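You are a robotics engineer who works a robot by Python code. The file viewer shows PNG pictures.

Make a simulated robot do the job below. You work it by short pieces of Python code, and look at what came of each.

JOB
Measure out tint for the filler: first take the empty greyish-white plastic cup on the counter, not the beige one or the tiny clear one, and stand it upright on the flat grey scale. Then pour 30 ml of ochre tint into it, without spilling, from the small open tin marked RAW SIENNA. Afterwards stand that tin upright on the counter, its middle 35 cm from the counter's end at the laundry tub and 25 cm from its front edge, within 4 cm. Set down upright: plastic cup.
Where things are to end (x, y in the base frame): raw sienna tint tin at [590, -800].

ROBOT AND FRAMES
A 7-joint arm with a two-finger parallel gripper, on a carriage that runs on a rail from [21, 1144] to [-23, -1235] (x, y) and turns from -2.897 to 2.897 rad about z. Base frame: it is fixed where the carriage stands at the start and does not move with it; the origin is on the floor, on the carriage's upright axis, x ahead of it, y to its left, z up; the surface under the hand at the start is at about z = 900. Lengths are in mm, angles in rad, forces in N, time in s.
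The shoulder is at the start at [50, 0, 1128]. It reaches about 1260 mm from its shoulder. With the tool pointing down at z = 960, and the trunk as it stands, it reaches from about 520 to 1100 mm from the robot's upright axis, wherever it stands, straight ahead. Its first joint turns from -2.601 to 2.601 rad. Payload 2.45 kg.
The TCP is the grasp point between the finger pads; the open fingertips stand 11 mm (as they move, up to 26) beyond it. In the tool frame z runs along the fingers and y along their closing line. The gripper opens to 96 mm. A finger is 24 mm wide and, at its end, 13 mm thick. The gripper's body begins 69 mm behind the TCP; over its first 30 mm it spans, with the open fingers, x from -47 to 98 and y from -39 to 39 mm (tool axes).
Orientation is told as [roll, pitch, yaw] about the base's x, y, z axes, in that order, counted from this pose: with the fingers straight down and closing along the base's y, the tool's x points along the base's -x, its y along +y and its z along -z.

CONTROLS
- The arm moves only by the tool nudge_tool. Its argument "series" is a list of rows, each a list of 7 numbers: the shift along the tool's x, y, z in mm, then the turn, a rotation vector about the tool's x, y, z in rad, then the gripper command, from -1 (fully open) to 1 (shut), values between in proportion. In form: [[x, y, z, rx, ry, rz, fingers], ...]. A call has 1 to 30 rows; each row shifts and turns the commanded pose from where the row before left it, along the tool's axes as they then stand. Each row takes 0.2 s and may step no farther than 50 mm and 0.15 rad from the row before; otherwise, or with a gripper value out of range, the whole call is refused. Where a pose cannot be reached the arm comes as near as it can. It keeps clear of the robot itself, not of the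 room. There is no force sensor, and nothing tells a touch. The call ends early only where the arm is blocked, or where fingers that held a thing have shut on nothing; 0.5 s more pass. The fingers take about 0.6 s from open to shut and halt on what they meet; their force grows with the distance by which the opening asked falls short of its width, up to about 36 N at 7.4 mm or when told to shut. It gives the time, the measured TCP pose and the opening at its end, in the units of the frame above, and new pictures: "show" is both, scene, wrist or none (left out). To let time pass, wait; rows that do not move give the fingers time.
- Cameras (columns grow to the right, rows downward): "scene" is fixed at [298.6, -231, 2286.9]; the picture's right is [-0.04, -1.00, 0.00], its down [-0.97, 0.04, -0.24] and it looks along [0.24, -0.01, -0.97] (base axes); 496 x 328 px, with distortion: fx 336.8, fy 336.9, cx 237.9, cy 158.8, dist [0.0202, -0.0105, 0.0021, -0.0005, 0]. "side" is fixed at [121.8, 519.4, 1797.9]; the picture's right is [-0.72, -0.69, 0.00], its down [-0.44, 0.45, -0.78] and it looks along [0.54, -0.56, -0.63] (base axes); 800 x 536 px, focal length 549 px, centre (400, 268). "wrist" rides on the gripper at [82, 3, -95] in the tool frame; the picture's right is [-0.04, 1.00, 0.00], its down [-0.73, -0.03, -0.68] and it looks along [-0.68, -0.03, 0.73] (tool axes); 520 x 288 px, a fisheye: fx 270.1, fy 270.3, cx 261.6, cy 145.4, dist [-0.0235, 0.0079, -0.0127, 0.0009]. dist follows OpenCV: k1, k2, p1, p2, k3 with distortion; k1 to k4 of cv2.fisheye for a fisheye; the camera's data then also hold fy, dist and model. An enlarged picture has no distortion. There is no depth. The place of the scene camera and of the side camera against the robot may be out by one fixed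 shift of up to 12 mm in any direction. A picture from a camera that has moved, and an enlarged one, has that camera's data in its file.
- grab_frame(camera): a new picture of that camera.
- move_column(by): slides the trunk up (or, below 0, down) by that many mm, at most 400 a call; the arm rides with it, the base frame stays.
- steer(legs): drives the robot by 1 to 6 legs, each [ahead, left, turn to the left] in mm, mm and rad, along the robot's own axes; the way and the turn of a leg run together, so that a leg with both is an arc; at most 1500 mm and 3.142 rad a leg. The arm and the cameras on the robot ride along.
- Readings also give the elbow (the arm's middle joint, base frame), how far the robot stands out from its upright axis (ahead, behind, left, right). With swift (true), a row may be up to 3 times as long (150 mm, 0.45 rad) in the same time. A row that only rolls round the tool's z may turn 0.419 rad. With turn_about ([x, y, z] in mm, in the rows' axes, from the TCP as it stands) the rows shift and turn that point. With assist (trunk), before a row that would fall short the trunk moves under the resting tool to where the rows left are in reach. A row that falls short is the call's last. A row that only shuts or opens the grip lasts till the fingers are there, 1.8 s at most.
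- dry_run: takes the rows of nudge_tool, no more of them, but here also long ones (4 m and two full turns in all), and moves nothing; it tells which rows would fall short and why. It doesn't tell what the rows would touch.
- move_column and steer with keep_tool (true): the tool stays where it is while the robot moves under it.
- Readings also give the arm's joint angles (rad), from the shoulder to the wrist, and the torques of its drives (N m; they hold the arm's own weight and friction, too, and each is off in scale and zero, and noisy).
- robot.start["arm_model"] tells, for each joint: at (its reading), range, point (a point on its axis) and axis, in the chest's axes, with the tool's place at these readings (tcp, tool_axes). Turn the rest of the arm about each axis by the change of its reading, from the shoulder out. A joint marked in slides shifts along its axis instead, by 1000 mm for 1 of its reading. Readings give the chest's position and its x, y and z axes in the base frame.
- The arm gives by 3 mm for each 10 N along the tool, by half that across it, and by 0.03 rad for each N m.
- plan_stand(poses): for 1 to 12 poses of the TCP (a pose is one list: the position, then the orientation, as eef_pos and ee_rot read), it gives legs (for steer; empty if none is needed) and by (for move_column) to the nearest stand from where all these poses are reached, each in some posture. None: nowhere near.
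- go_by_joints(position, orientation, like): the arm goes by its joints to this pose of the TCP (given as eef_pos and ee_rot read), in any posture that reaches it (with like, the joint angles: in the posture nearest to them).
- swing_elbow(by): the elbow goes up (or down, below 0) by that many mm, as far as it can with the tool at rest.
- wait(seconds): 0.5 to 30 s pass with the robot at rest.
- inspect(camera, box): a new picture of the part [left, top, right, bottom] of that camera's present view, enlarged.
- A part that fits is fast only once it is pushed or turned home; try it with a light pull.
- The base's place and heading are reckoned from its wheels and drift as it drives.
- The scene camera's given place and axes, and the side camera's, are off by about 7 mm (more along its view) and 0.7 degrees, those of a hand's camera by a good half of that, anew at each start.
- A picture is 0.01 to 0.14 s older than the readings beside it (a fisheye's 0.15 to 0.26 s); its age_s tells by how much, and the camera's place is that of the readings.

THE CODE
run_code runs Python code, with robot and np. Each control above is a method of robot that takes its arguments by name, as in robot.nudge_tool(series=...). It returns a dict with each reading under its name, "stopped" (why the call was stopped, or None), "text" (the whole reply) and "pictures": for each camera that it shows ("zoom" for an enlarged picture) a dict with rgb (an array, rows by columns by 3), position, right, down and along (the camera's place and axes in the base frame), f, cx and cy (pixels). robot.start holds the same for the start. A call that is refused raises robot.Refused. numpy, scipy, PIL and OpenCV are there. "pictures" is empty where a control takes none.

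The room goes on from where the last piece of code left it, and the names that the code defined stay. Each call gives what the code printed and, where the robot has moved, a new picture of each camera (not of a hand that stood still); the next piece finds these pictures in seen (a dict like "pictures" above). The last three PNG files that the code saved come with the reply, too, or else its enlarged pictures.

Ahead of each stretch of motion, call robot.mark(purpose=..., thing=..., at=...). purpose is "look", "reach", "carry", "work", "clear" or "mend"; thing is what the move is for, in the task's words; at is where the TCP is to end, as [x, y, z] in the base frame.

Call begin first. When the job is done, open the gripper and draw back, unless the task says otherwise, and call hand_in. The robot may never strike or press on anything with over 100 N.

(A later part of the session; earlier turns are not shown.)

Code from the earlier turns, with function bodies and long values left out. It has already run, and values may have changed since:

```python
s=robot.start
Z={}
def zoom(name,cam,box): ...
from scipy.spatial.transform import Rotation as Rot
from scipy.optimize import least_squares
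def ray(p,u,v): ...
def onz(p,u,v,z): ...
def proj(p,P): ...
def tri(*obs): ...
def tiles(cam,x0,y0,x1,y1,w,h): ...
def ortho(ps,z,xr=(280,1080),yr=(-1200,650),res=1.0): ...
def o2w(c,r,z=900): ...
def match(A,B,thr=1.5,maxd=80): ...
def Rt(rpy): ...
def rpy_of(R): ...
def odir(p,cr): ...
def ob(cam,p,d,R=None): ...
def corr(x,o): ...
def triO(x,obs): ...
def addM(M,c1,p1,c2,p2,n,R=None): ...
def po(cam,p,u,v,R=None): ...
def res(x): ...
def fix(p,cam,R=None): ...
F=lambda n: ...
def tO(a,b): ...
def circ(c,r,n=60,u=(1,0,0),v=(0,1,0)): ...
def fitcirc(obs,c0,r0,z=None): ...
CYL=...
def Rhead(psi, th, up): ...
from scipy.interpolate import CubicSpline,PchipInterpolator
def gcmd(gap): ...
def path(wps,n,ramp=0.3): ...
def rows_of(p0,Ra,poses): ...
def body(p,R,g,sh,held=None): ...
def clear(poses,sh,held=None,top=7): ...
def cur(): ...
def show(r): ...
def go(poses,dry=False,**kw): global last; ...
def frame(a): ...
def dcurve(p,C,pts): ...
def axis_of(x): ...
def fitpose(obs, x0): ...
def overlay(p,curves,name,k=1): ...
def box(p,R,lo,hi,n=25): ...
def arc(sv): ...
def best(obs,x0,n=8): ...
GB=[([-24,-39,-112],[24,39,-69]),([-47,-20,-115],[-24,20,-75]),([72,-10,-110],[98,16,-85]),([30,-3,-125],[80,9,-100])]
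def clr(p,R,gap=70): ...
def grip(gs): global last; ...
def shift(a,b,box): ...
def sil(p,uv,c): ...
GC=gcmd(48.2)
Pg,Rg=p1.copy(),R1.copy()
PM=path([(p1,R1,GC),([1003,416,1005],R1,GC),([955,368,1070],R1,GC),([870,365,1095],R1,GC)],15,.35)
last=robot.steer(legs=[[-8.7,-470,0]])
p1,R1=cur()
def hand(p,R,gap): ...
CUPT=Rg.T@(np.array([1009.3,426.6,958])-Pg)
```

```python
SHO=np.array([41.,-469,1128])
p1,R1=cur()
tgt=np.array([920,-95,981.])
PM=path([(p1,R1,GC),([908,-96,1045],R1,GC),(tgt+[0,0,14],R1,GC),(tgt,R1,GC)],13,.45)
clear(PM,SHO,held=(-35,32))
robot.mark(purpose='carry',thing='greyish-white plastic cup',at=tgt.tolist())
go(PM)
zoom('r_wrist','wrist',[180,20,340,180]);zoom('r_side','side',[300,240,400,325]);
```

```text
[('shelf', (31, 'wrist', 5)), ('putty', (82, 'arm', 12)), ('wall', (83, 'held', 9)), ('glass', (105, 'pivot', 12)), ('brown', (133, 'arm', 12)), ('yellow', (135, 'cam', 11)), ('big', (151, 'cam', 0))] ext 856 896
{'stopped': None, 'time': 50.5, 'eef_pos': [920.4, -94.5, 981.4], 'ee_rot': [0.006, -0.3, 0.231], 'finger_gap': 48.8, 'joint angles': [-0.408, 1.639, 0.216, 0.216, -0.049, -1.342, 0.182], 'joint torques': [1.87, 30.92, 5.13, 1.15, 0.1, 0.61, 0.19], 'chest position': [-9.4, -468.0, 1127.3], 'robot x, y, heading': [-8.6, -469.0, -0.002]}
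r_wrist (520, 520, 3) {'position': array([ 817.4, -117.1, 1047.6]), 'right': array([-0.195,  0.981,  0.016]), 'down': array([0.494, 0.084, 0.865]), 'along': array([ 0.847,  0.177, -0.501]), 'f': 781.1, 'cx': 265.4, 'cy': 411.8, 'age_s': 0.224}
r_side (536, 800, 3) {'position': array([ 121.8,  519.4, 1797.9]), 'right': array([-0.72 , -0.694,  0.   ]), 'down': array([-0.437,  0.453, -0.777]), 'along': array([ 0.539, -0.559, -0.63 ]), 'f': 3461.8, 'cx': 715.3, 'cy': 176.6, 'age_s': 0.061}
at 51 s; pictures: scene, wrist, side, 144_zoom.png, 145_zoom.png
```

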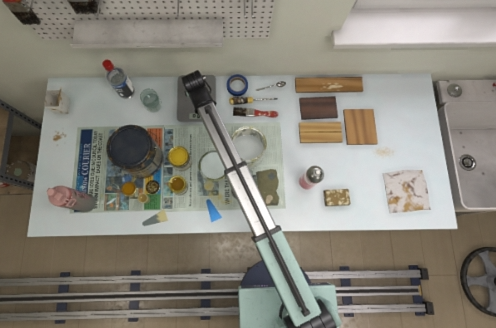

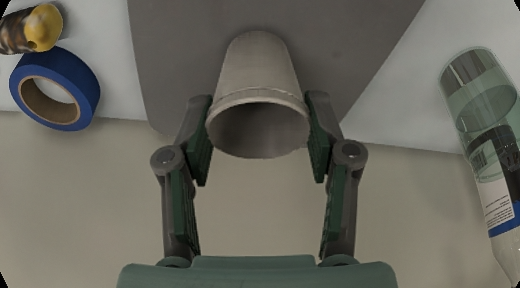

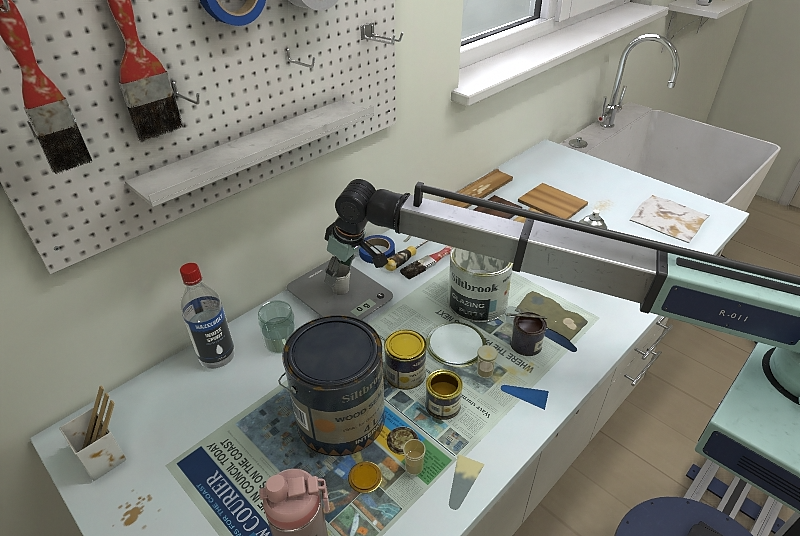

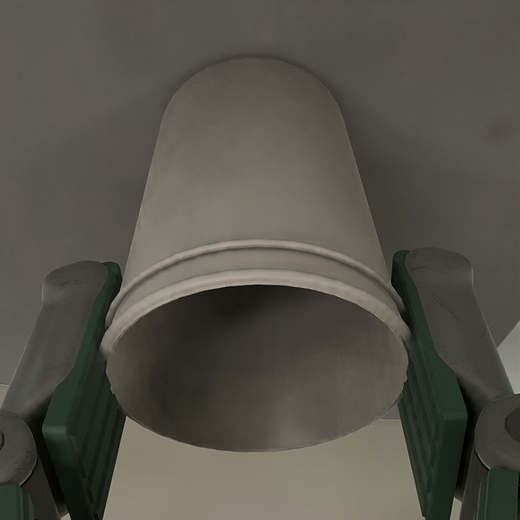

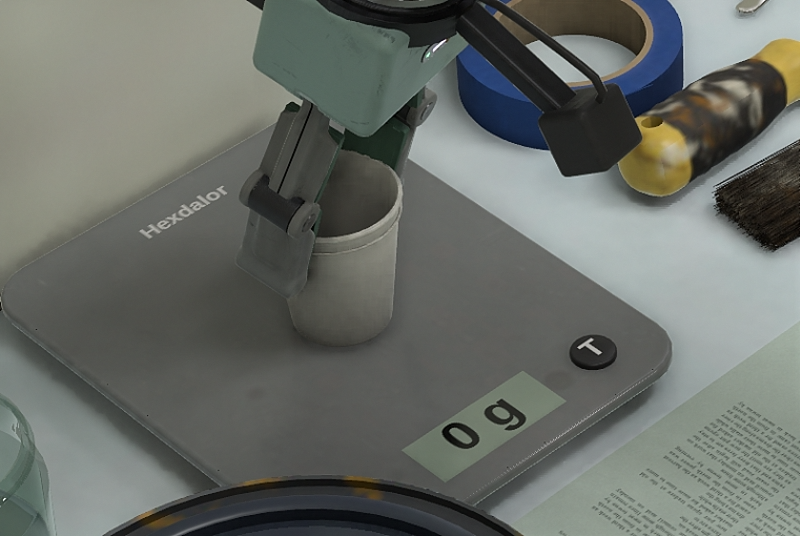

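```python
p1,R1=cur()
go([(p1+[0,0,-0.9],R1,GC),(p1+[0,0,-1.6],R1,GC)])
robot.mark(purpose='clear',thing='greyish-white plastic cup',at=cur()[0].tolist())
grip([52,58,70])
zoom('s_wrist','wrist',[180,20,340,180]);zoom('s_side','side',[300,240,400,325]);zoom('tin2_side','side',[415,362,475,425]);
```

```text
{'stopped': None, 'time': 51.2, 'eef_pos': [922.0, -94.9, 981.4], 'ee_rot': [0.006, -0.3, 0.231], 'finger_gap': 48.8, 'joint angles': [-0.408, 1.637, 0.216, 0.216, -0.049, -1.342, 0.183], 'joint torques': [2.2, 29.52, 4.2, 1.92, 0.0, 0.56, 0.16], 'chest position': [-9.5, -468.1, 1127.3], 'robot x, y, heading': [-8.6, -469.0, -0.002]}
{'stopped': None, 'time': 52.4, 'eef_pos': [921.1, -94.9, 980.9], 'ee_rot': [0.006, -0.3, 0.231], 'finger_gap': 69.4, 'joint angles': [-0.408, 1.637, 0.216, 0.216, -0.049, -1.34, 0.183], 'joint torques': [1.22, 31.46, 3.95, 1.83, 0.04, 0.58, 0.14], 'chest position': [-9.4, -468.0, 1127.3], 'robot x, y, heading': [-8.6, -469.0, -0.002]}
s_wrist (520, 520, 3) {'position': array([ 817. , -115.5, 1045.9]), 'right': array([-0.193,  0.981,  0.018]), 'down': array([0.494, 0.081, 0.866]), 'along': array([ 0.848,  0.176, -0.5  ]), 'f': 781.1, 'cx': 265.4, 'cy': 411.8, 'age_s': 0.234}
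s_side (536, 800, 3) {'position': array([ 121.8,  519.4, 1797.9]), 'right': array([-0.72 , -0.694,  0.   ]), 'down': array([-0.437,  0.453, -0.777]), 'along': array([ 0.539, -0.559, -0.63 ]), 'f': 3461.8, 'cx': 715.3, 'cy': 176.6, 'age_s': 0.071}
tin2_side (536, 800, 3) {'position': array([ 121.8,  519.4, 1797.9]), 'right': array([-0.72 , -0.694,  0.   ]), 'down': array([-0.437,  0.453, -0.777]), 'along': array([ 0.539, -0.559, -0.63 ]), 'f': 4670.7, 'cx': 17.1, 'cy': -799.7, 'age_s': 0.071}
at 52 s; pictures: scene, wrist, side, 149_zoom.png, 150_zoom.png, 151_zoom.png
```

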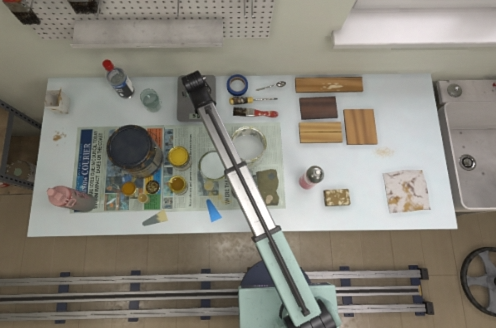

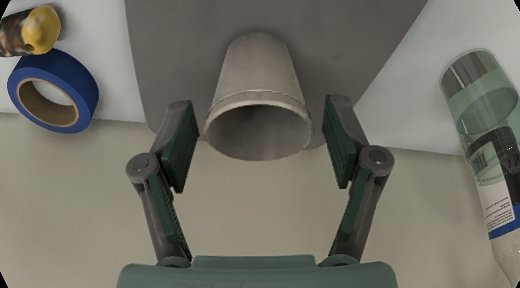

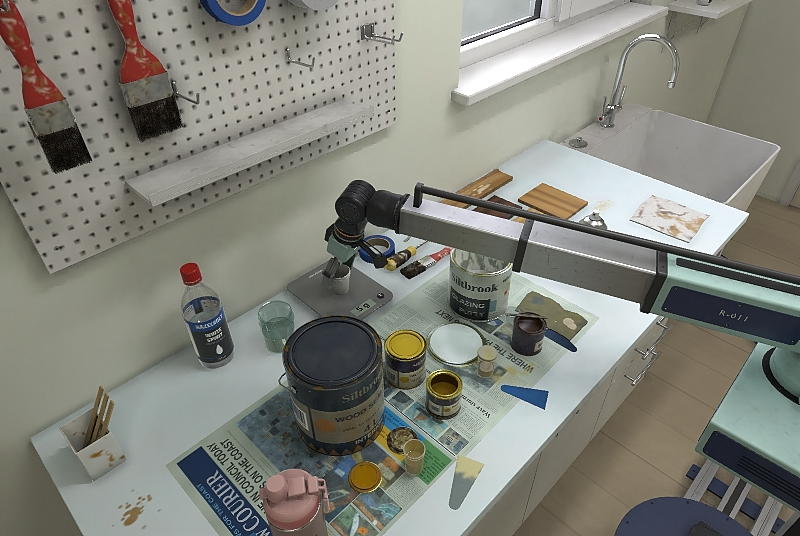

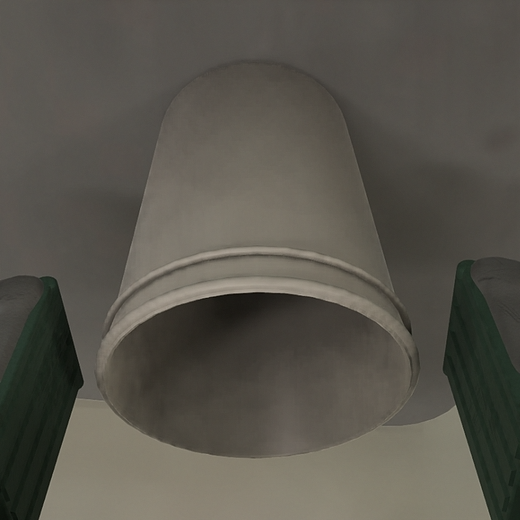

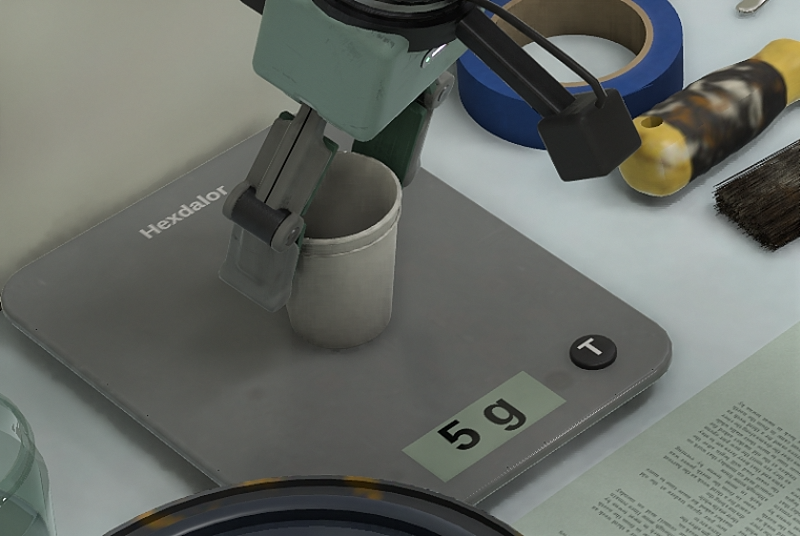

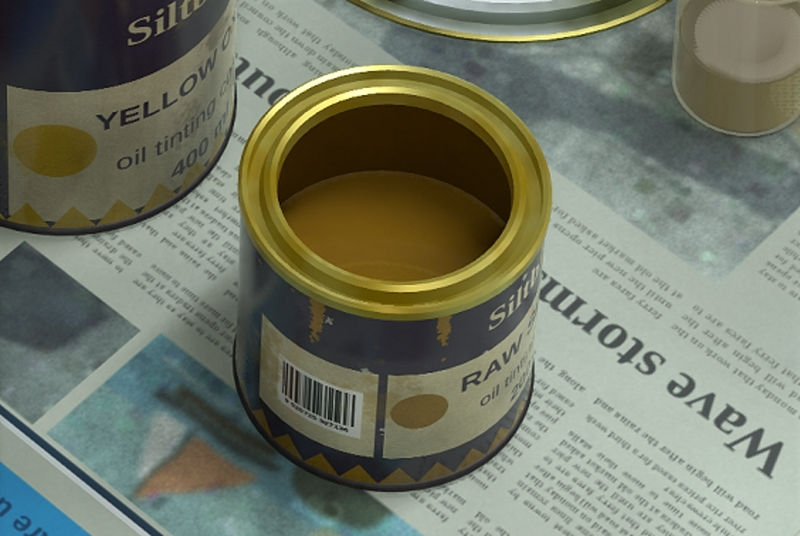

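```python
AM=s['arm_model']
def fk(q):
    T=np.eye(4)
    for i in range(7):
        d=q[i]-AM['at'][i];a=np.array(AM['axis'][i]);a/=np.linalg.norm(a);pt=np.array(AM['point'][i]);M=np.eye(4)
        if AM['slides'][i]: M[:3,3]=a*d*1000
        else: M[:3,:3]=Rot.from_rotvec(a*d).as_matrix();M[:3,3]=pt-M[:3,:3]@pt
        T=T@M
    return T[:3,:3]@AM['tcp']+T[:3,3],T[:3,:3]@np.array(AM['tool_axes']).T
def iks(poses,q0=None,dz=0):
    q=np.array(last['joint angles'] if q0 is None else q0,float);ch=np.array(last['chest position'])+[0,0,dz];out=[]
    for p,R,g in poses:
        def f(q):
            P,Q=fk(q);return np.r_[(P+ch-p)/300,Rot.from_matrix(Q@R.T).as_rotvec(),q[2]-q[3]]
        q=least_squares(f,q).x;out.append(q)
    return np.array(out)
def ppath(wps,n,ramp=0.3,wr=300):
    # waypoints: position, (heading, tilt, roll) in degrees, fingers
    RR=lambda a:Rhead(np.radians(a[0]),np.radians(a[1]),False)@Rot.from_rotvec([0,0,np.radians(a[2])]).as_matrix()
    P=np.array([w[0] for w in wps],float);A=np.array([w[1] for w in wps],float);g=np.array([w[2] for w in wps],float)
    da=[Rot.from_matrix(RR(a).T@RR(b)).magnitude() for a,b in zip(A,A[1:])]
    d=np.r_[0,np.cumsum(np.hypot(np.linalg.norm(np.diff(P,axis=0),axis=1),wr*np.array(da)))];d/=d[-1]
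    t=(np.arange(n)+.5)/n;v=np.sin(np.pi/2*np.clip(np.minimum(t,1-t)/ramp,0,1))**1.5;u=np.cumsum(v)/v.sum();u[-1]=1
    f=lambda A:PchipInterpolator(d,A,axis=0)(u)
    return [(p,RR(a),gg) for p,a,gg in zip(f(P),f(A),f(g))]
print('jar top',[fitcirc([(F('jar_side'),[(194,330),(257,285),(321,332),(258,379)])],[527,-143,z],18,z=z)[0] for z in(945,950,955)])
print('yellow base',fitcirc([(F('tin2_side'),[(5,226),(70,234),(140,221),(200,187),(234,135)])],[644,-27,900],41,z=900))
CYL['jar']=(527.4,-143.5,19,952);CYL['cup']=(922,-95,28,976)
def clr2(p,R,gap):
    G=GB+[([-14,sy*(gap/2+13)-8,-42],[14,sy*(gap/2+13)+8,-18]) for sy in(-1,1)]+[([-12,sy*(gap/2+6.5)-6.5,-25],[12,sy*(gap/2+6.5)+6.5,18]) for sy in(-1,1)]
    P=np.vstack([box(p,R,lo,hi,8) for lo,hi in G])
    return {k:round(np.hypot(np.maximum(np.hypot(P[:,0]-x,P[:,1]-y)-r,0),np.maximum(P[:,2]-z,0)).min()) for k,(x,y,r,z) in CYL.items() if k in('jar','yellow','big','beige','brown')}
TIN=np.array([536.8,-19.5])
for ps in(45,48,50,55):
    R=Rhead(np.radians(ps),np.radians(55),True);print(ps,clr2(np.array([*TIN,936]),R,90),iks([(np.array([*TIN,z]),R,0) for z in(936,1010,1080)],[-.7,1.45,.02,.02,.3,-.5,2.7]).round(2)[:,[2,4,5,6]].tolist())
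p1,R1=cur()
pre=np.array([*TIN,1012.])
PT=ppath([(p1,(13,17,0),gcmd(70)),(p1+[-8,-2,42],(13,17,3),gcmd(70)),([800,-90,1080],(22,24,50),gcmd(82)),([630,-55,1075],(40,43,135),gcmd(91)),(pre,(50,55,180),gcmd(91))],30,.15,wr=400)
clear(PT[4:],SHO);print(iks(PT)[::3].round(2));go(PT,dry=True)
```

```text
jar top [array([ 534. , -154.1,  945. ,   20.4]), array([ 531.6, -150.2,  950. ,   20.3]), array([ 529.2, -146.2,  955. ,   20.1])]
yellow base (array([644.2, -28.2, 900. ,  42.6]), np.float64(0.26))
45 {'big': 76, 'yellow': 12, 'beige': 61, 'brown': 111, 'jar': 28} [[0.02, 0.12, -0.48, 2.99], [0.02, 0.1, -0.63, 3.02], [0.02, 0.08, -0.77, 3.04]]
48 {'big': 78, 'yellow': 10, 'beige': 62, 'brown': 108, 'jar': 25} [[0.02, 0.24, -0.49, 2.85], [0.02, 0.19, -0.64, 2.91], [0.02, 0.16, -0.78, 2.94]]
50 {'big': 80, 'yellow': 9, 'beige': 62, 'brown': 106, 'jar': 23} [[0.02, 0.32, -0.51, 2.75], [0.02, 0.25, -0.65, 2.83], [0.02, 0.22, -0.79, 2.88]]
55 {'big': 77, 'yellow': 6, 'beige': 64, 'brown': 103, 'jar': 20} [[0.02, 0.49, -0.55, 2.54], [0.02, 0.4, -0.69, 2.65], [0.02, 0.34, -0.82, 2.72]]
[('yellow', (13, 'finger', 25)), ('cup', (49, 'finger', 0)), ('shelf', (50, 'wrist', 0)), ('big', (66, 'finger', 19)), ('jar', (70, 'body', 25)), ('beige', (75, 'finger', 25)), ('putty', (102, 'pivot', 7))] ext 494 867
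[[-0.41  1.64  0.22  0.22 -0.06 -1.35  0.19]
 [-0.42  1.7   0.21  0.21 -0.06 -1.41  0.32]
 [-0.45  1.75  0.18  0.18 -0.05 -1.4   0.65]
 [-0.47  1.77  0.15  0.15 -0.03 -1.34  1.  ]
 [-0.5   1.77  0.13  0.13 -0.01 -1.27  1.33]
 [-0.53  1.77  0.1   0.1   0.01 -1.18  1.67]
 [-0.56  1.76  0.08  0.08  0.05 -1.08  1.99]
 [-0.6   1.75  0.06  0.06  0.1  -0.98  2.3 ]
 [-0.64  1.69  0.03  0.03  0.16 -0.84  2.59]
 [-0.68  1.6   0.02  0.02  0.24 -0.68  2.8 ]]
max step 23.4 0.118
every row is in reach
at 52 s; pictures: scene, wrist, side
```

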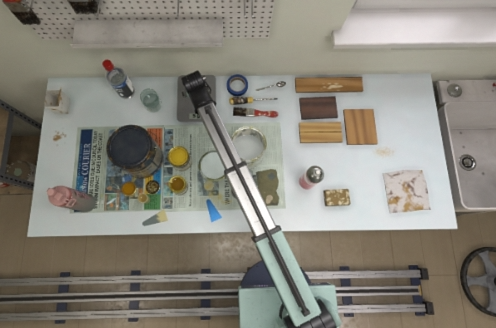

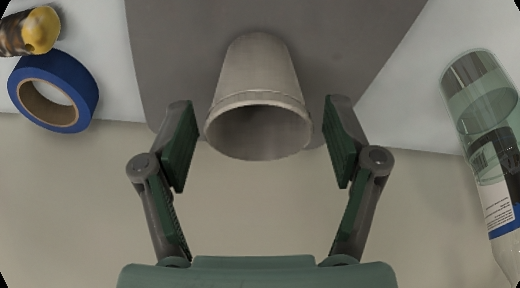

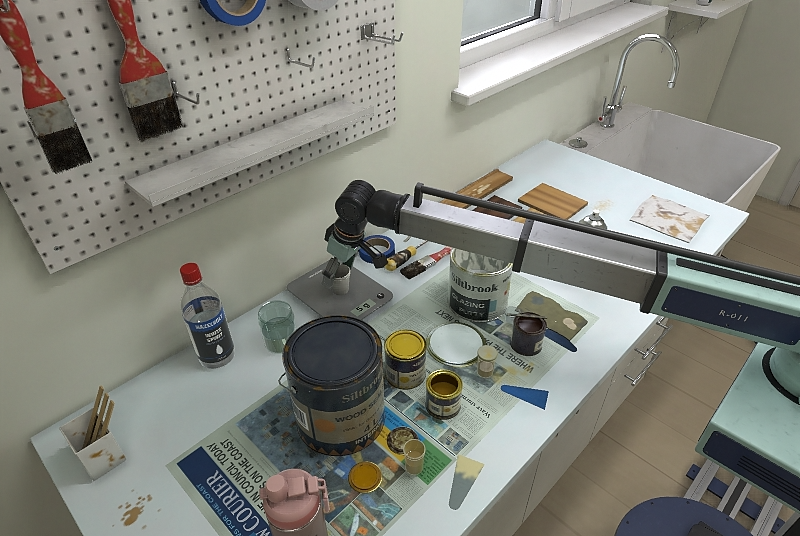

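```python
CYL['jar']=(527.4,-143.5,20.5,959)
PSI=48;hd=np.array([np.cos(np.radians(PSI)),np.sin(np.radians(PSI)),0])
p1,R1=cur()
pre=np.array([*TIN,1010.])-10*hd
PT=ppath([(p1,(13,17,0),gcmd(70)),(p1+[-8,-2,42],(13,17,3),gcmd(70)),([800,-90,1080],(22,24,50),gcmd(80)),([625,-58,1075],(39,43,135),gcmd(88)),(pre,(PSI,55,180),gcmd(88))],28,.15,wr=400)
robot.mark(purpose='reach',thing='raw sienna tint tin',at=[*TIN.tolist(),936])
go(PT)
zoom('u_wrist','wrist',[150,0,370,200]);zoom('u_side','side',[400,320,540,430]);zoom('cup2_scene','scene',[178,80,214,106]);
```

```text
{'stopped': None, 'time': 58.4, 'eef_pos': [529.2, -25.7, 1009.9], 'ee_rot': [0.003, 0.956, -2.301], 'finger_gap': 86.9, 'joint angles': [-0.693, 1.585, 0.01, 0.01, 0.195, -0.642, 2.901], 'joint torques': [2.31, 18.95, 2.45, -0.45, 0.35, 1.38, 0.12], 'chest position': [-9.4, -468.0, 1127.3], 'robot x, y, heading': [-8.6, -469.0, -0.002]}
u_wrist (520, 520, 3) {'position': array([ 511.4,  -50.1, 1132.7]), 'right': array([ 0.728, -0.684, -0.032]), 'down': array([-0.675, -0.709, -0.207]), 'along': array([ 0.119,  0.172, -0.978]), 'f': 531.0, 'cx': 264.1, 'cy': 373.8, 'age_s': 0.214}
u_side (536, 800, 3) {'position': array([ 121.8,  519.4, 1797.9]), 'right': array([-0.72 , -0.694,  0.   ]), 'down': array([-0.437,  0.453, -0.777]), 'along': array([ 0.539, -0.559, -0.63 ]), 'f': 2675.1, 'cx': 58.9, 'cy': -253.4, 'age_s': 0.084}
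cup2_scene (324, 496, 3) {'position': array([ 298.6, -231. , 2286.9]), 'right': array([-0.041, -0.999,  0.   ]), 'down': array([-0.971,  0.04 , -0.237]), 'along': array([ 0.237, -0.01 , -0.971]), 'f': 4198.0, 'cx': 769.5, 'cy': 982.1, 'age_s': 0.084}
at 58 s; pictures: scene, wrist, side, 156_zoom.png, 157_zoom.png, 158_zoom.png
```

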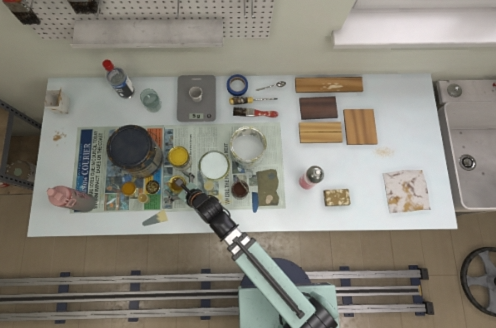

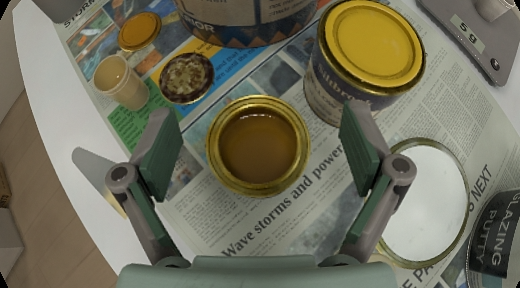

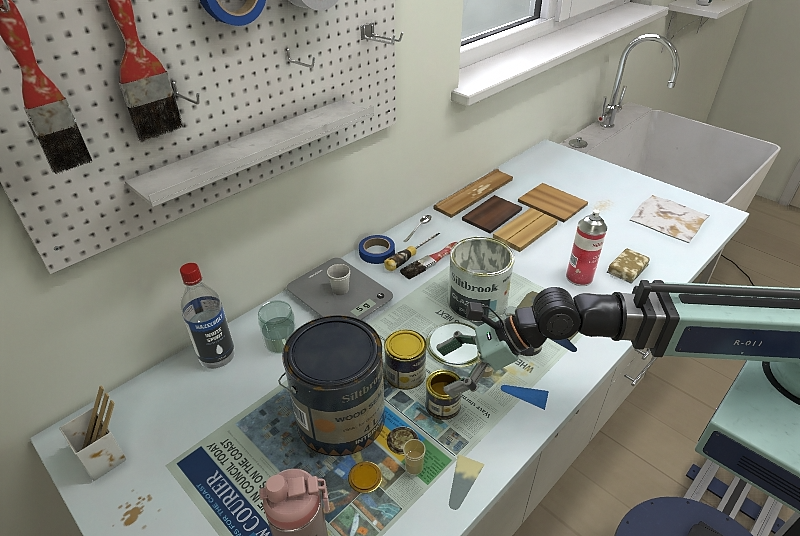

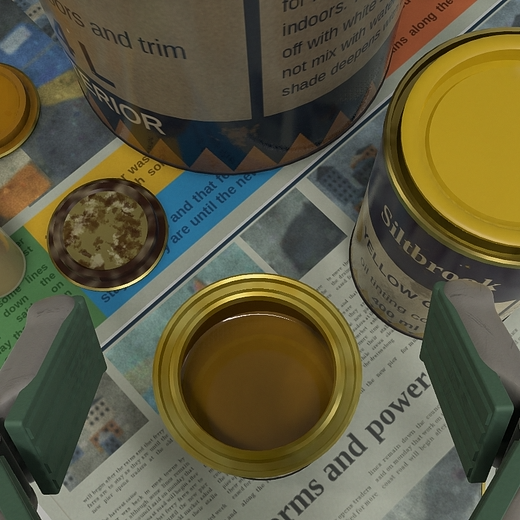

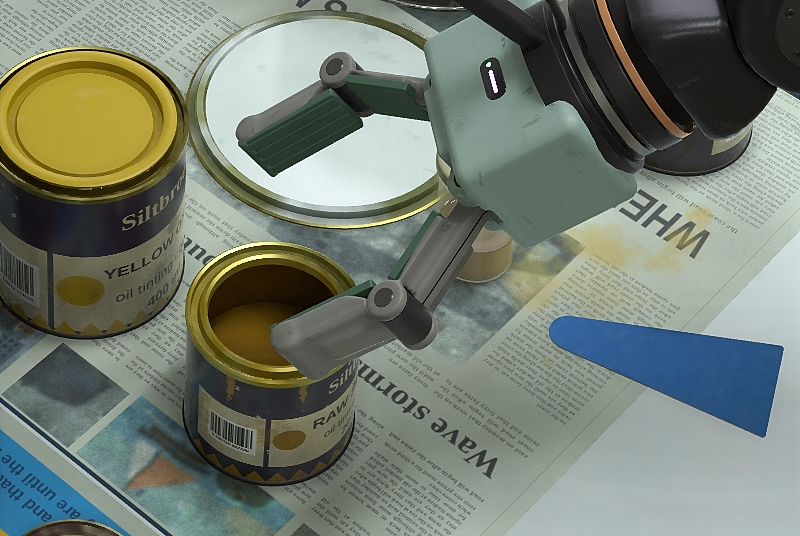

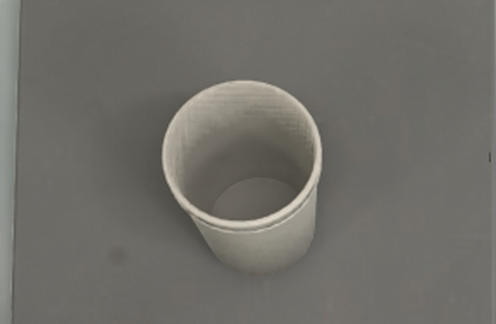

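```python
tw=[(152,378),(258,273),(362,374),(258,479),(183,305),(332,303),(184,450),(333,448)]
print('rim wrist',fitcirc([(F('u_wrist'),tw)],[536,-20,964],34,z=964))
ts=[(239,180),(395,65),(551,192),(283,99),(507,103)]
print('rim side',fitcirc([(F('tin2_side'),ts)],[536,-20,964],34,z=964),'both',fitcirc([(F('tin2_side'),ts),(F('u_wrist'),tw)],[536,-20,964],34))
print('mouth',fitcirc([(F('tin2_side'),[(278,190),(394,104),(511,195),(395,281)]),(F('u_wrist'),[(179,376),(258,298),(336,374),(258,452)])],[536,-20,964],25))
print('liquid',fitcirc([(F('tin2_side'),[(283,205),(320,182),(360,172),(395,170),(440,178),(475,195),(504,222)]),(F('u_wrist'),[(192,344),(215,323),(258,313),(292,319),(320,338)])],[536,-20,930],32))
zoom('cup2_side','side',[315,255,365,300])
cs=[(163,155),(243,80),(322,153),(240,227),(186,102),(299,101)]
print('cup rim',fitcirc([(F('cup2_scene'),cs)],[922,-95,975],27,z=975))
for z in(917,919,921,923):print('cup floor',fitcirc([(F('cup2_scene'),[(213,207),(222,192),(240,181),(260,177),(280,180),(298,191)])],[922,-95,z],18,z=z))
p1,R1=cur()
print('pivots',[(tri((F('u_side'),*a),(fix(seen['wrist'],'wrist'),*b))[0]-p1)@R1 for a,b in(((383,298),(119,173)),((333,66),(400,164)))])
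```

```text
rim wrist (array([532. , -17. , 964. ,  34.8]), np.float64(0.21))
rim side (array([536.4, -20.8, 964. ,  34.5]), np.float64(0.54)) both (array([532.4, -17.7, 969.5,  34. ]), np.float64(1.77))
mouth (array([532.5, -17.4, 967.8,  25.3]), np.float64(1.56))
liquid (array([531.8, -16.4, 941.7,  29. ]), np.float64(1.58))
cup2_side (536, 800, 3) {'position': array([ 121.8,  519.4, 1797.9]), 'right': array([-0.72 , -0.694,  0.   ]), 'down': array([-0.437,  0.453, -0.777]), 'along': array([ 0.539, -0.559, -0.63 ]), 'f': 6539.0, 'cx': 1114.7, 'cy': 154.8, 'age_s': 0.084}
cup rim (array([922.2, -95.3, 975. ,  26.8]), np.float64(0.18))
cup floor (array([922.2, -95. , 917. ,  18.1]), np.float64(0.28))
cup floor (array([921.3, -95.2, 919. ,  18.1]), np.float64(0.28))
cup floor (array([920.4, -95.4, 921. ,  18. ]), np.float64(0.27))
cup floor (array([919.5, -95.6, 923. ,  18. ]), np.float64(0.27))
pivots [array([ 14.75 , -56.492, -32.678]), array([ 17.766,  52.659, -34.147])]
at 58 s; pictures: 160_zoom.png
```

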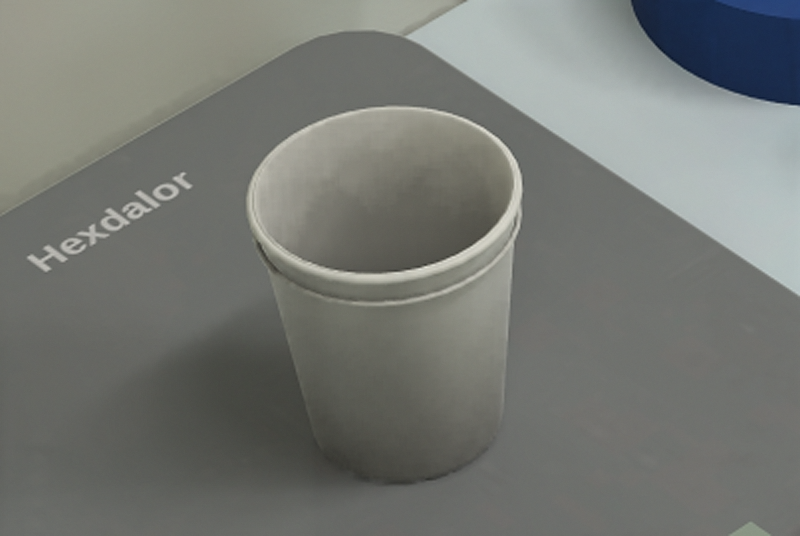

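```python
TINr=np.array([532.3,-17.2])
Rtn=Rhead(np.radians(PSI),np.radians(55),True)
p1,R1=cur()
Pt=np.array([*TINr,936.])
robot.mark(purpose='reach',thing='raw sienna tint tin',at=Pt.tolist())
go(path([(p1,R1,gcmd(88)),(Pt,Rtn,gcmd(88))],10,.4))
zoom('v_wrist','wrist',[120,10,400,260]);zoom('v_side','side',[400,330,540,440]);zoom('v_scene','scene',[155,150,235,215]);
```

```text
{'stopped': None, 'time': 60.6, 'eef_pos': [532.1, -19.4, 935.7], 'ee_rot': [-0.011, 0.965, -2.308], 'finger_gap': 86.9, 'joint angles': [-0.698, 1.431, 0.016, 0.016, 0.257, -0.485, 2.838], 'joint torques': [0.55, 17.29, -4.21, -4.92, 0.13, 1.36, 0.29], 'chest position': [-9.4, -468.0, 1127.3], 'robot x, y, heading': [-8.6, -469.0, -0.002]}
v_wrist (520, 520, 3) {'position': array([ 515. ,  -45.1, 1057.3]), 'right': array([ 0.729, -0.683, -0.038]), 'down': array([-0.674, -0.707, -0.216]), 'along': array([ 0.12 ,  0.183, -0.976]), 'f': 404.3, 'cx': 263.5, 'cy': 282.7, 'age_s': 0.208}
v_side (536, 800, 3) {'position': array([ 121.8,  519.4, 1797.9]), 'right': array([-0.72 , -0.694,  0.   ]), 'down': array([-0.437,  0.453, -0.777]), 'along': array([ 0.539, -0.559, -0.63 ]), 'f': 2675.1, 'cx': 58.9, 'cy': -302.1, 'age_s': 0.078}
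v_scene (324, 496, 3) {'position': array([ 298.6, -231. , 2286.9]), 'right': array([-0.041, -0.999,  0.   ]), 'down': array([-0.971,  0.04 , -0.237]), 'along': array([ 0.237, -0.01 , -0.971]), 'f': 1681.4, 'cx': 461.8, 'cy': 44.2, 'age_s': 0.079}
at 61 s; pictures: scene, wrist, side, 162_zoom.png, 163_zoom.png, 164_zoom.png
```

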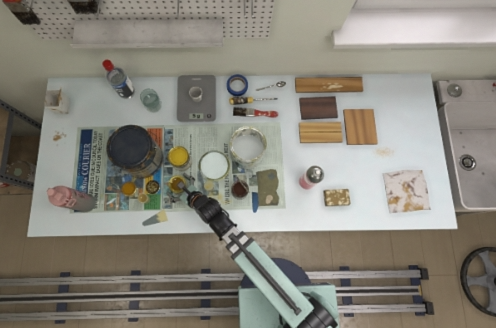

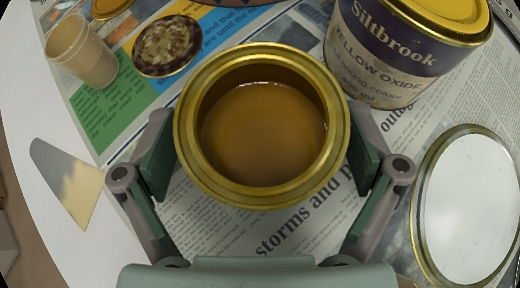

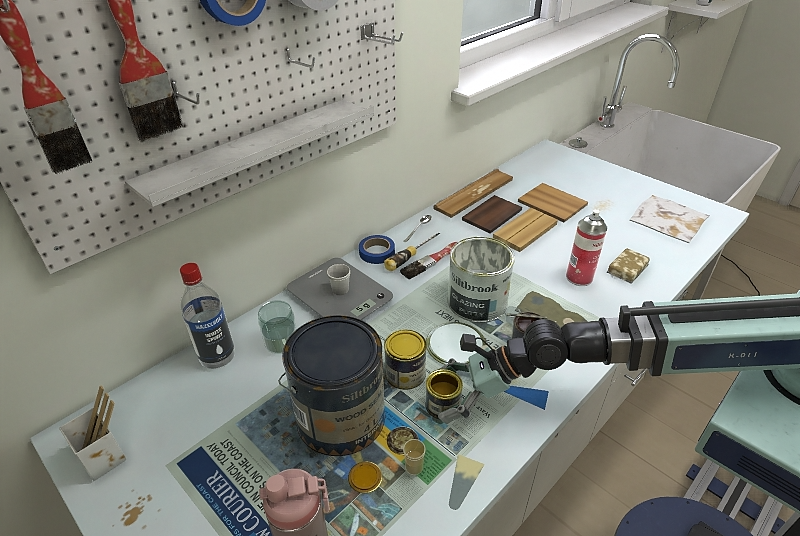

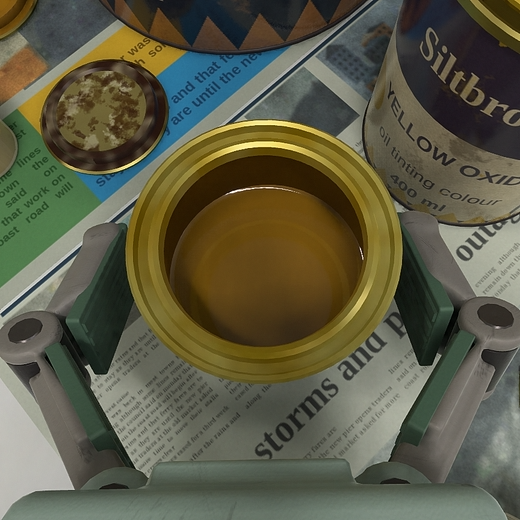

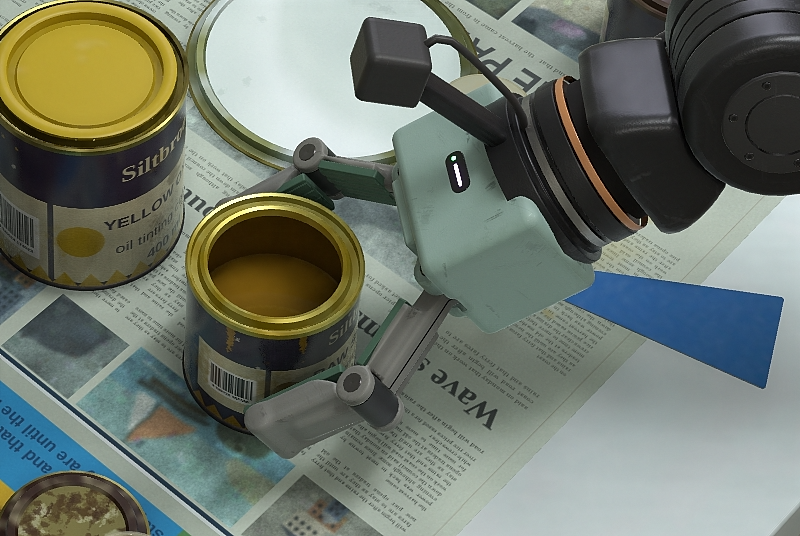

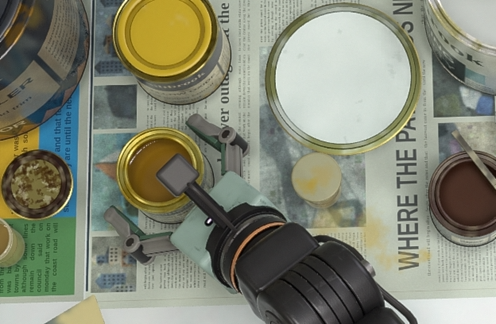

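```python
tw2=[(126,252),(263,119),(402,248),(263,384),(166,158),(361,156),(167,345),(362,342)]
print(fitcirc([(F('v_wrist'),tw2),(F('u_wrist'),tw)],[532,-17,964],34))
grip([77,70,66.5,63.2,60,60]);GT=gcmd(60)
zoom('w_wrist','wrist',[120,10,400,260]);zoom('w_side','side',[400,330,540,440]);
```

```text
(array([533.4, -17.8, 964.2,  34.5]), np.float64(1.93))
{'stopped': None, 'time': 62.8, 'eef_pos': [532.0, -19.4, 935.7], 'ee_rot': [-0.011, 0.965, -2.308], 'finger_gap': 67.0, 'joint angles': [-0.698, 1.431, 0.016, 0.016, 0.255, -0.485, 2.838], 'joint torques': [1.88, 17.65, -3.81, -4.66, 0.24, 1.23, 0.11], 'chest position': [-9.4, -468.0, 1127.3], 'robot x, y, heading': [-8.6, -469.0, -0.002]}
w_wrist (520, 520, 3) {'position': array([ 514.9,  -45.1, 1057.3]), 'right': array([ 0.729, -0.683, -0.038]), 'down': array([-0.674, -0.707, -0.216]), 'along': array([ 0.121,  0.183, -0.976]), 'f': 404.3, 'cx': 263.5, 'cy': 282.7, 'age_s': 0.219}
w_side (536, 800, 3) {'position': array([ 121.8,  519.4, 1797.9]), 'right': array([-0.72 , -0.694,  0.   ]), 'down': array([-0.437,  0.453, -0.777]), 'along': array([ 0.539, -0.559, -0.63 ]), 'f': 2675.1, 'cx': 58.9, 'cy': -302.1, 'age_s': 0.089}
at 63 s; pictures: scene, wrist, side, 167_zoom.png, 168_zoom.png
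```

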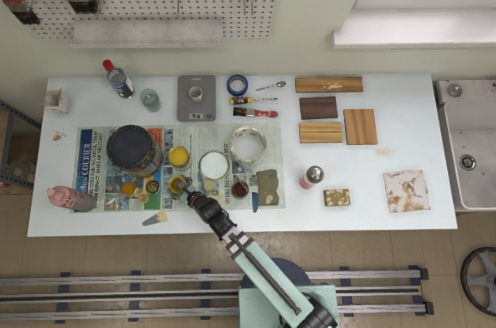

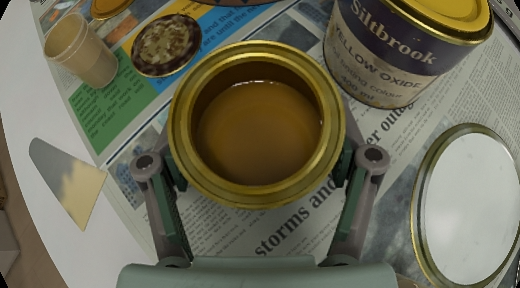

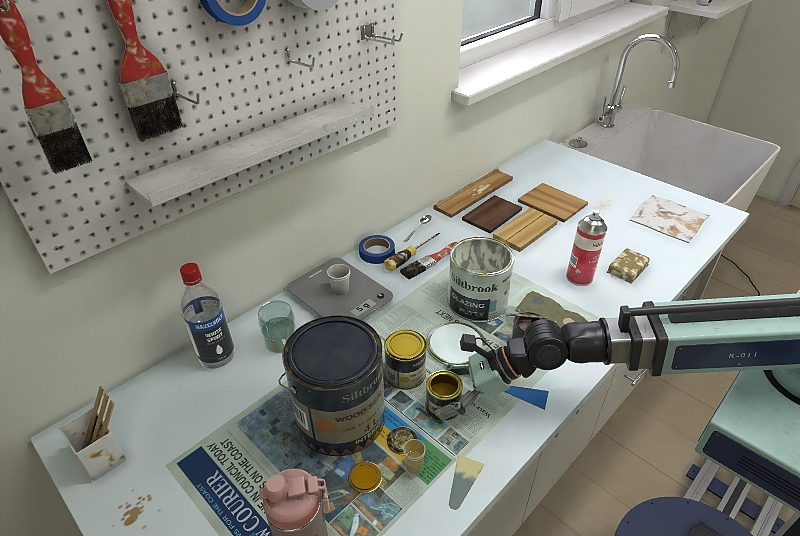

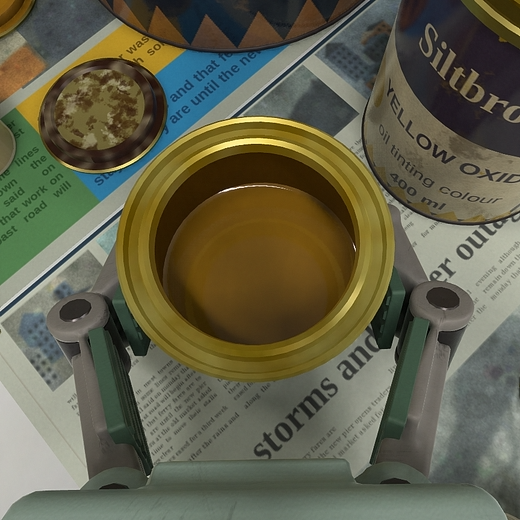

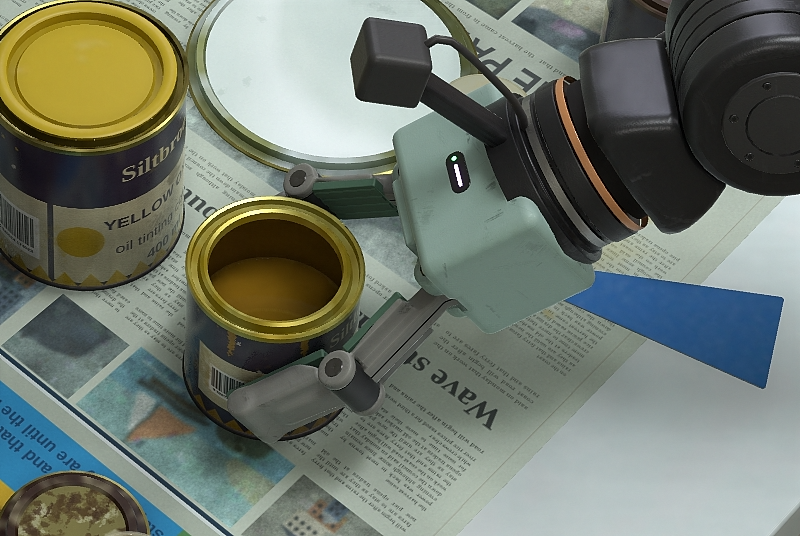

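```python
Pg2,Rg2=cur()
tw3=[(116,250),(253,116),(394,246),(253,381),(156,155),(352,153),(157,343),(353,340)]
c,e=fitcirc([(F('w_wrist'),tw3)],[532,-17,964],34,z=964);print(c,e)
print('mouth',fitcirc([(F('w_wrist'),[(154,250),(255,152),(357,247),(255,345)])],[532,-17,963],25,z=963))
for z in(928,930,932):print('liq',fitcirc([(F('w_wrist'),[(163,275),(172,237),(200,203),(228,190),(255,185),(290,190),(325,208),(354,245)])],[532,-17,z],32,z=z))
RIMT=Rg2.T@(np.array([c[0],c[1],965])-Pg2);AXT=Rg2.T@[0,0,1.]
FWT=np.cross([0,1.,0],AXT);FWT/=np.linalg.norm(FWT);FWT*=np.sign(FWT@(Rg2.T@hd));LIPT=RIMT+34.5*FWT
print(RIMT,AXT,FWT,LIPT)
g_=np.linspace(-32.5,32.5,261);U,V=np.meshgrid(g_,g_);mk=U*U+V*V<32.3**2
def vol(th,rl,H=62): return np.clip(H+(U[mk]-rl)*np.tan(np.radians(th)),0,H).sum()*0.0625/1000
print([(t,round(vol(t,25.4)),round(vol(t,32.3))) for t in range(40,80,4)], np.pi*32.3**2*29/1000)
def Rtin(psi,th):
    h=np.array([np.cos(np.radians(psi)),np.sin(np.radians(psi)),0]);k=np.array([0,0,1.]);t=np.radians(th)
    a=k*np.cos(t)+h*np.sin(t);f=h*np.cos(t)-k*np.sin(t)
    return np.stack([a,f,np.cross(a,f)],1)@np.stack([AXT,FWT,np.cross(AXT,FWT)],1).T
def lippose(lip,th,psi=PSI): R=Rtin(psi,th);return (np.array(lip,float)-R@LIPT,R,GT)
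CUP=np.array([922.5,-95.]);CR=np.array([*CUP,975.5])
for dz in(0,70): print(iks([lippose(CR+[0,0,30],t) for t in(30,50,65,75,80)],[-.4,1.6,.2,.2,.2,-1.2,2.6],dz).round(2))
def cupgap(pose):
    p,R,g=pose;q=(circ(CR,27.2,90)-p)@R-RIMT;h=q@AXT;r=np.linalg.norm(q-np.outer(h,AXT),axis=1)
    return np.hypot(np.maximum(r-34.5,0),np.maximum(np.maximum(h,-65-h),0)).min().round(1)
for t in(35,45,50,55,60,65,70): print(t,[(hh,cupgap(lippose(CR-3*hd+[0,0,hh],t))) for hh in(15,20,25,30,40,50)])
```

```text
[533.7 -16.3 964.   34.7] 0.32
mouth (array([533.3, -17.3, 963. ,  25.5]), np.float64(0.1))
liq (array([532.9, -17. , 928. ,  33.3]), np.float64(0.64))
liq (array([532.6, -17.4, 930. ,  32.8]), np.float64(0.63))
liq (array([532.4, -17.8, 932. ,  32.3]), np.float64(0.62))
[ 26.044  -0.978 -13.848] [ 0.822 -0.006 -0.569] [ 0.569 -0.     0.822] [45.688 -0.978 14.513]
[(40, 133, 114), (44, 122, 101), (48, 110, 87), (52, 97, 73), (56, 85, 61), (60, 73, 50), (64, 63, 39), (68, 53, 30), (72, 44, 22), (76, 35, 15)] 95.05017378734715
[[-0.33  1.65  0.19  0.19  0.22 -1.27  2.61]
 [-0.37  1.69  0.22  0.22  0.05 -1.61  2.68]
 [-0.4   1.69  0.25  0.25 -0.07 -1.84  2.69]
 [-0.41  1.68  0.27  0.27 -0.15 -2.    2.68]
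 [-0.42  1.68  0.28  0.28 -0.19 -2.07  2.67]]
[[-0.33  1.57  0.19  0.19  0.23 -1.19  2.59]
 [-0.37  1.61  0.22  0.22  0.05 -1.53  2.68]
 [-0.4   1.62  0.25  0.25 -0.07 -1.77  2.7 ]
 [-0.41  1.61  0.27  0.27 -0.15 -1.93  2.69]
 [-0.42  1.61  0.27  0.27 -0.18 -2.    2.69]]
35 [(15, np.float64(0.0)), (20, np.float64(0.0)), (25, np.float64(0.0)), (30, np.float64(0.0)), (40, np.float64(3.1)), (50, np.float64(8.9))]
45 [(15, np.float64(0.0)), (20, np.float64(0.0)), (25, np.float64(0.6)), (30, np.float64(4.1)), (40, np.float64(11.2)), (50, np.float64(18.2))]
50 [(15, np.float64(0.0)), (20, np.float64(0.0)), (25, np.float64(3.6)), (30, np.float64(7.4)), (40, np.float64(15.1)), (50, np.float64(22.7))]
55 [(15, np.float64(0.0)), (20, np.float64(2.5)), (25, np.float64(6.6)), (30, np.float64(10.7)), (40, np.float64(18.9)), (50, np.float64(27.1))]
60 [(15, np.float64(0.9)), (20, np.float64(5.2)), (25, np.float64(9.6)), (30, np.float64(13.9)), (40, np.float64(22.5)), (50, np.float64(31.2))]
65 [(15, np.float64(3.4)), (20, np.float64(7.9)), (25, np.float64(12.4)), (30, np.float64(17.0)), (40, np.float64(26.0)), (50, np.float64(35.1))]
70 [(15, np.float64(5.8)), (20, np.float64(10.5)), (25, np.float64(15.2)), (30, np.float64(19.9)), (40, np.float64(29.3)), (50, np.float64(38.7))]
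at 63 s; pictures: none, as the robot has not moved
```

```python
p1,R1=cur()
pe,Re,_=lippose(CR-3*hd+[0,0,48],38)
Ru=Rtin(PSI,0)
PM=path([(p1,R1,GT),([535,-23,1010],Ru,GT),([600,-62,1058],Ru,GT),([790,-125,1062],Ru,GT),([865,-133,1050],Rtin(PSI,17),GT),(pe,Re,GT)],30,.25)
print(pe);del CYL['cup'];clear(PM,SHO,held=(-8,42));print([cupgap(q) for q in PM[-10:]]);print(iks(PM).max(0),iks(PM).min(0))
robot.mark(purpose='carry',thing='raw sienna tint tin',at=pe.tolist())
go(PM)
def looks(n):
    for nm,cam,b in((n+'_side','side',[295,215,405,322]),(n+'_wrist','wrist',[130,0,390,230])):
        Z[nm]=robot.inspect(camera=cam,box=b)['pictures']['zoom']
    p,R=cur();print('lip',p+R@LIPT,'tilt',np.degrees(np.arccos((R@AXT)[2])).round(1),'gap',cupgap((p,R,0)))
looks('x')
```

```text
[ 889.005 -133.387 1023.773]
[('jar', (15, 'body', 0)), ('yellow', (20, 'held', 8)), ('putty', (42, 'body', 16)), ('shelf', (49, 'wrist', 29)), ('big', (58, 'held', 4)), ('beige', (72, 'finger', 0)), ('wall', (80, 'cam', 29))] ext 489 861
[np.float64(57.6), np.float64(44.7), np.float64(34.8), np.float64(26.9), np.float64(19.6), np.float64(14.8), np.float64(12.7), np.float64(11.3), np.float64(10.6), np.float64(10.5)]
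[-0.305  1.696  0.201  0.201  0.576 -0.488  2.893] [-0.701  1.434  0.014  0.014  0.147 -1.427  2.428]
{'stopped': None, 'time': 69.1, 'eef_pos': [889.8, -134.8, 1024.5], 'ee_rot': [0.002, 0.304, -2.314], 'finger_gap': 67.0, 'joint angles': [-0.339, 1.691, 0.201, 0.201, 0.141, -1.422, 2.651], 'joint torques': [1.46, 30.34, 6.35, 3.36, 0.23, 0.62, 0.27], 'chest position': [-9.2, -467.9, 1127.3], 'robot x, y, heading': [-8.6, -469.0, -0.002]}
lip [ 921.539  -98.861 1024.326] tilt 37.9 gap 11.3
at 69 s; pictures: scene, wrist, side, 171_zoom.png, 172_zoom.png
```

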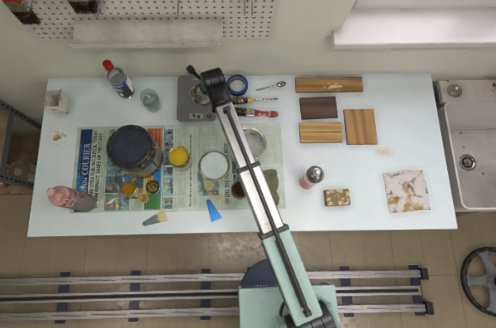

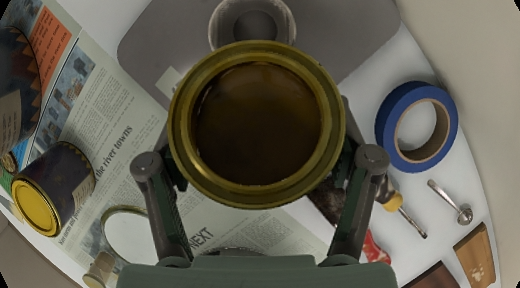

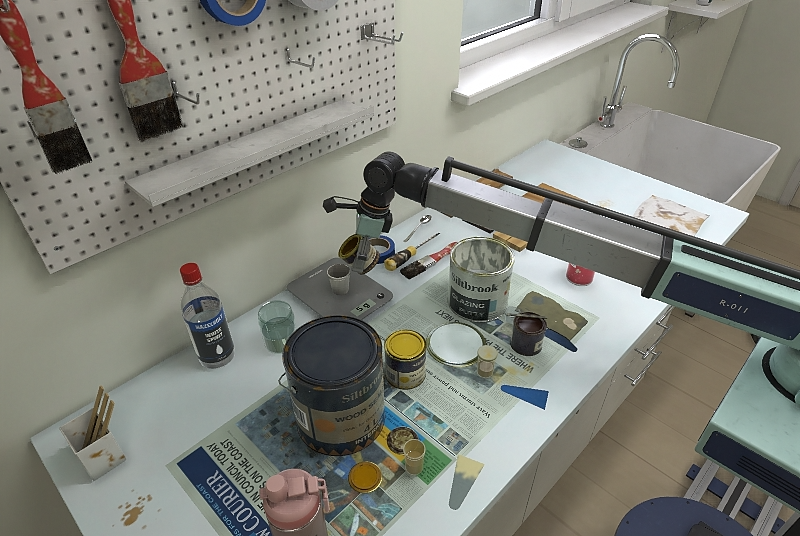

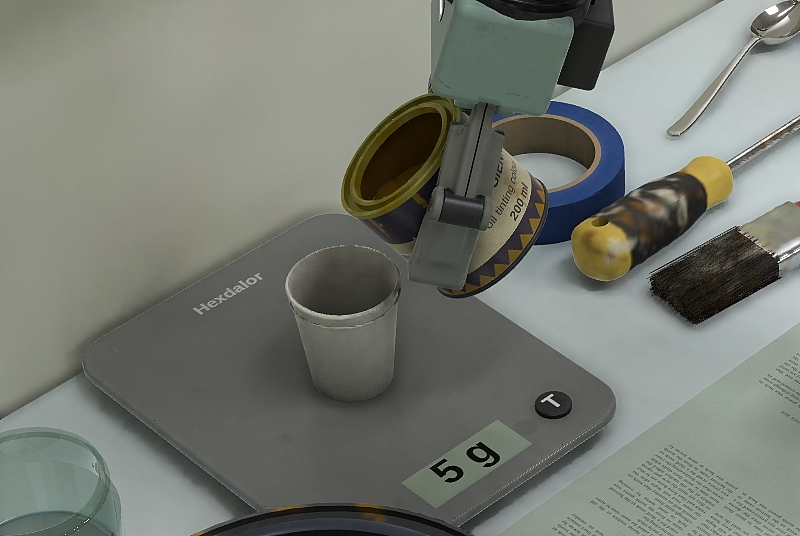

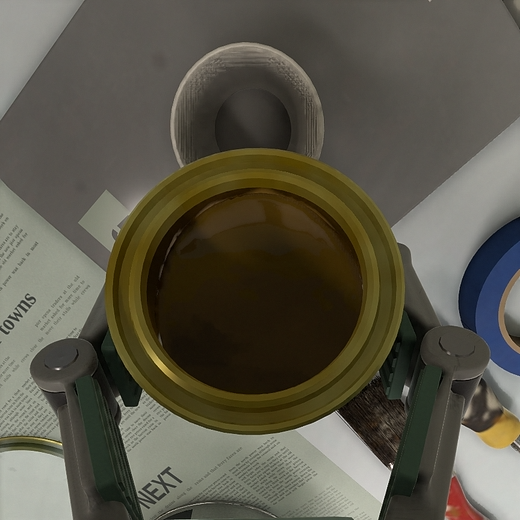

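```python
cw,e=fitcirc([(F('x_wrist'),[(170,125),(178,163),(192,68),(246,42),(300,66),(324,122),(319,157)])],[922,-95,975],27,z=975);print(cw,e)
print('floor',fitcirc([(F('x_wrist'),[(215,130),(227,100),(252,90),(280,101),(291,129)])],[922,-95,918],18,z=918))
p1,R1=cur();a,u,v=frame(R1@AXT)
print('lip side',onz(F('x_side'),347,210,1024.3))
def bright(p,k=2.2): q=dict(p);q['rgb']=(255*np.clip(p['rgb']/255.*k,0,1)**0.8).astype(np.uint8);return q
overlay(F('x_side'),[circ(p1+R1@RIMT,34.5,60,u,v),circ(CR,27),np.linspace(p1+R1@LIPT,p1+R1@LIPT-[0,0,49],15)],'o1.png',2)
overlay(bright(F('x_wrist')),[circ(p1+R1@RIMT,34.5,60,u,v),circ(CR,27),np.linspace(p1+R1@LIPT,p1+R1@LIPT-[0,0,49],15)],'o2.png',2);
```

```text
[919.9 -93.3 975.   26.9] 0.23
floor (array([919.3, -94.1, 918. ,  17.9]), np.float64(0.25))
lip side [ 911.921  -93.872 1024.3  ]
at 69 s; pictures: o1.png, o2.png
```

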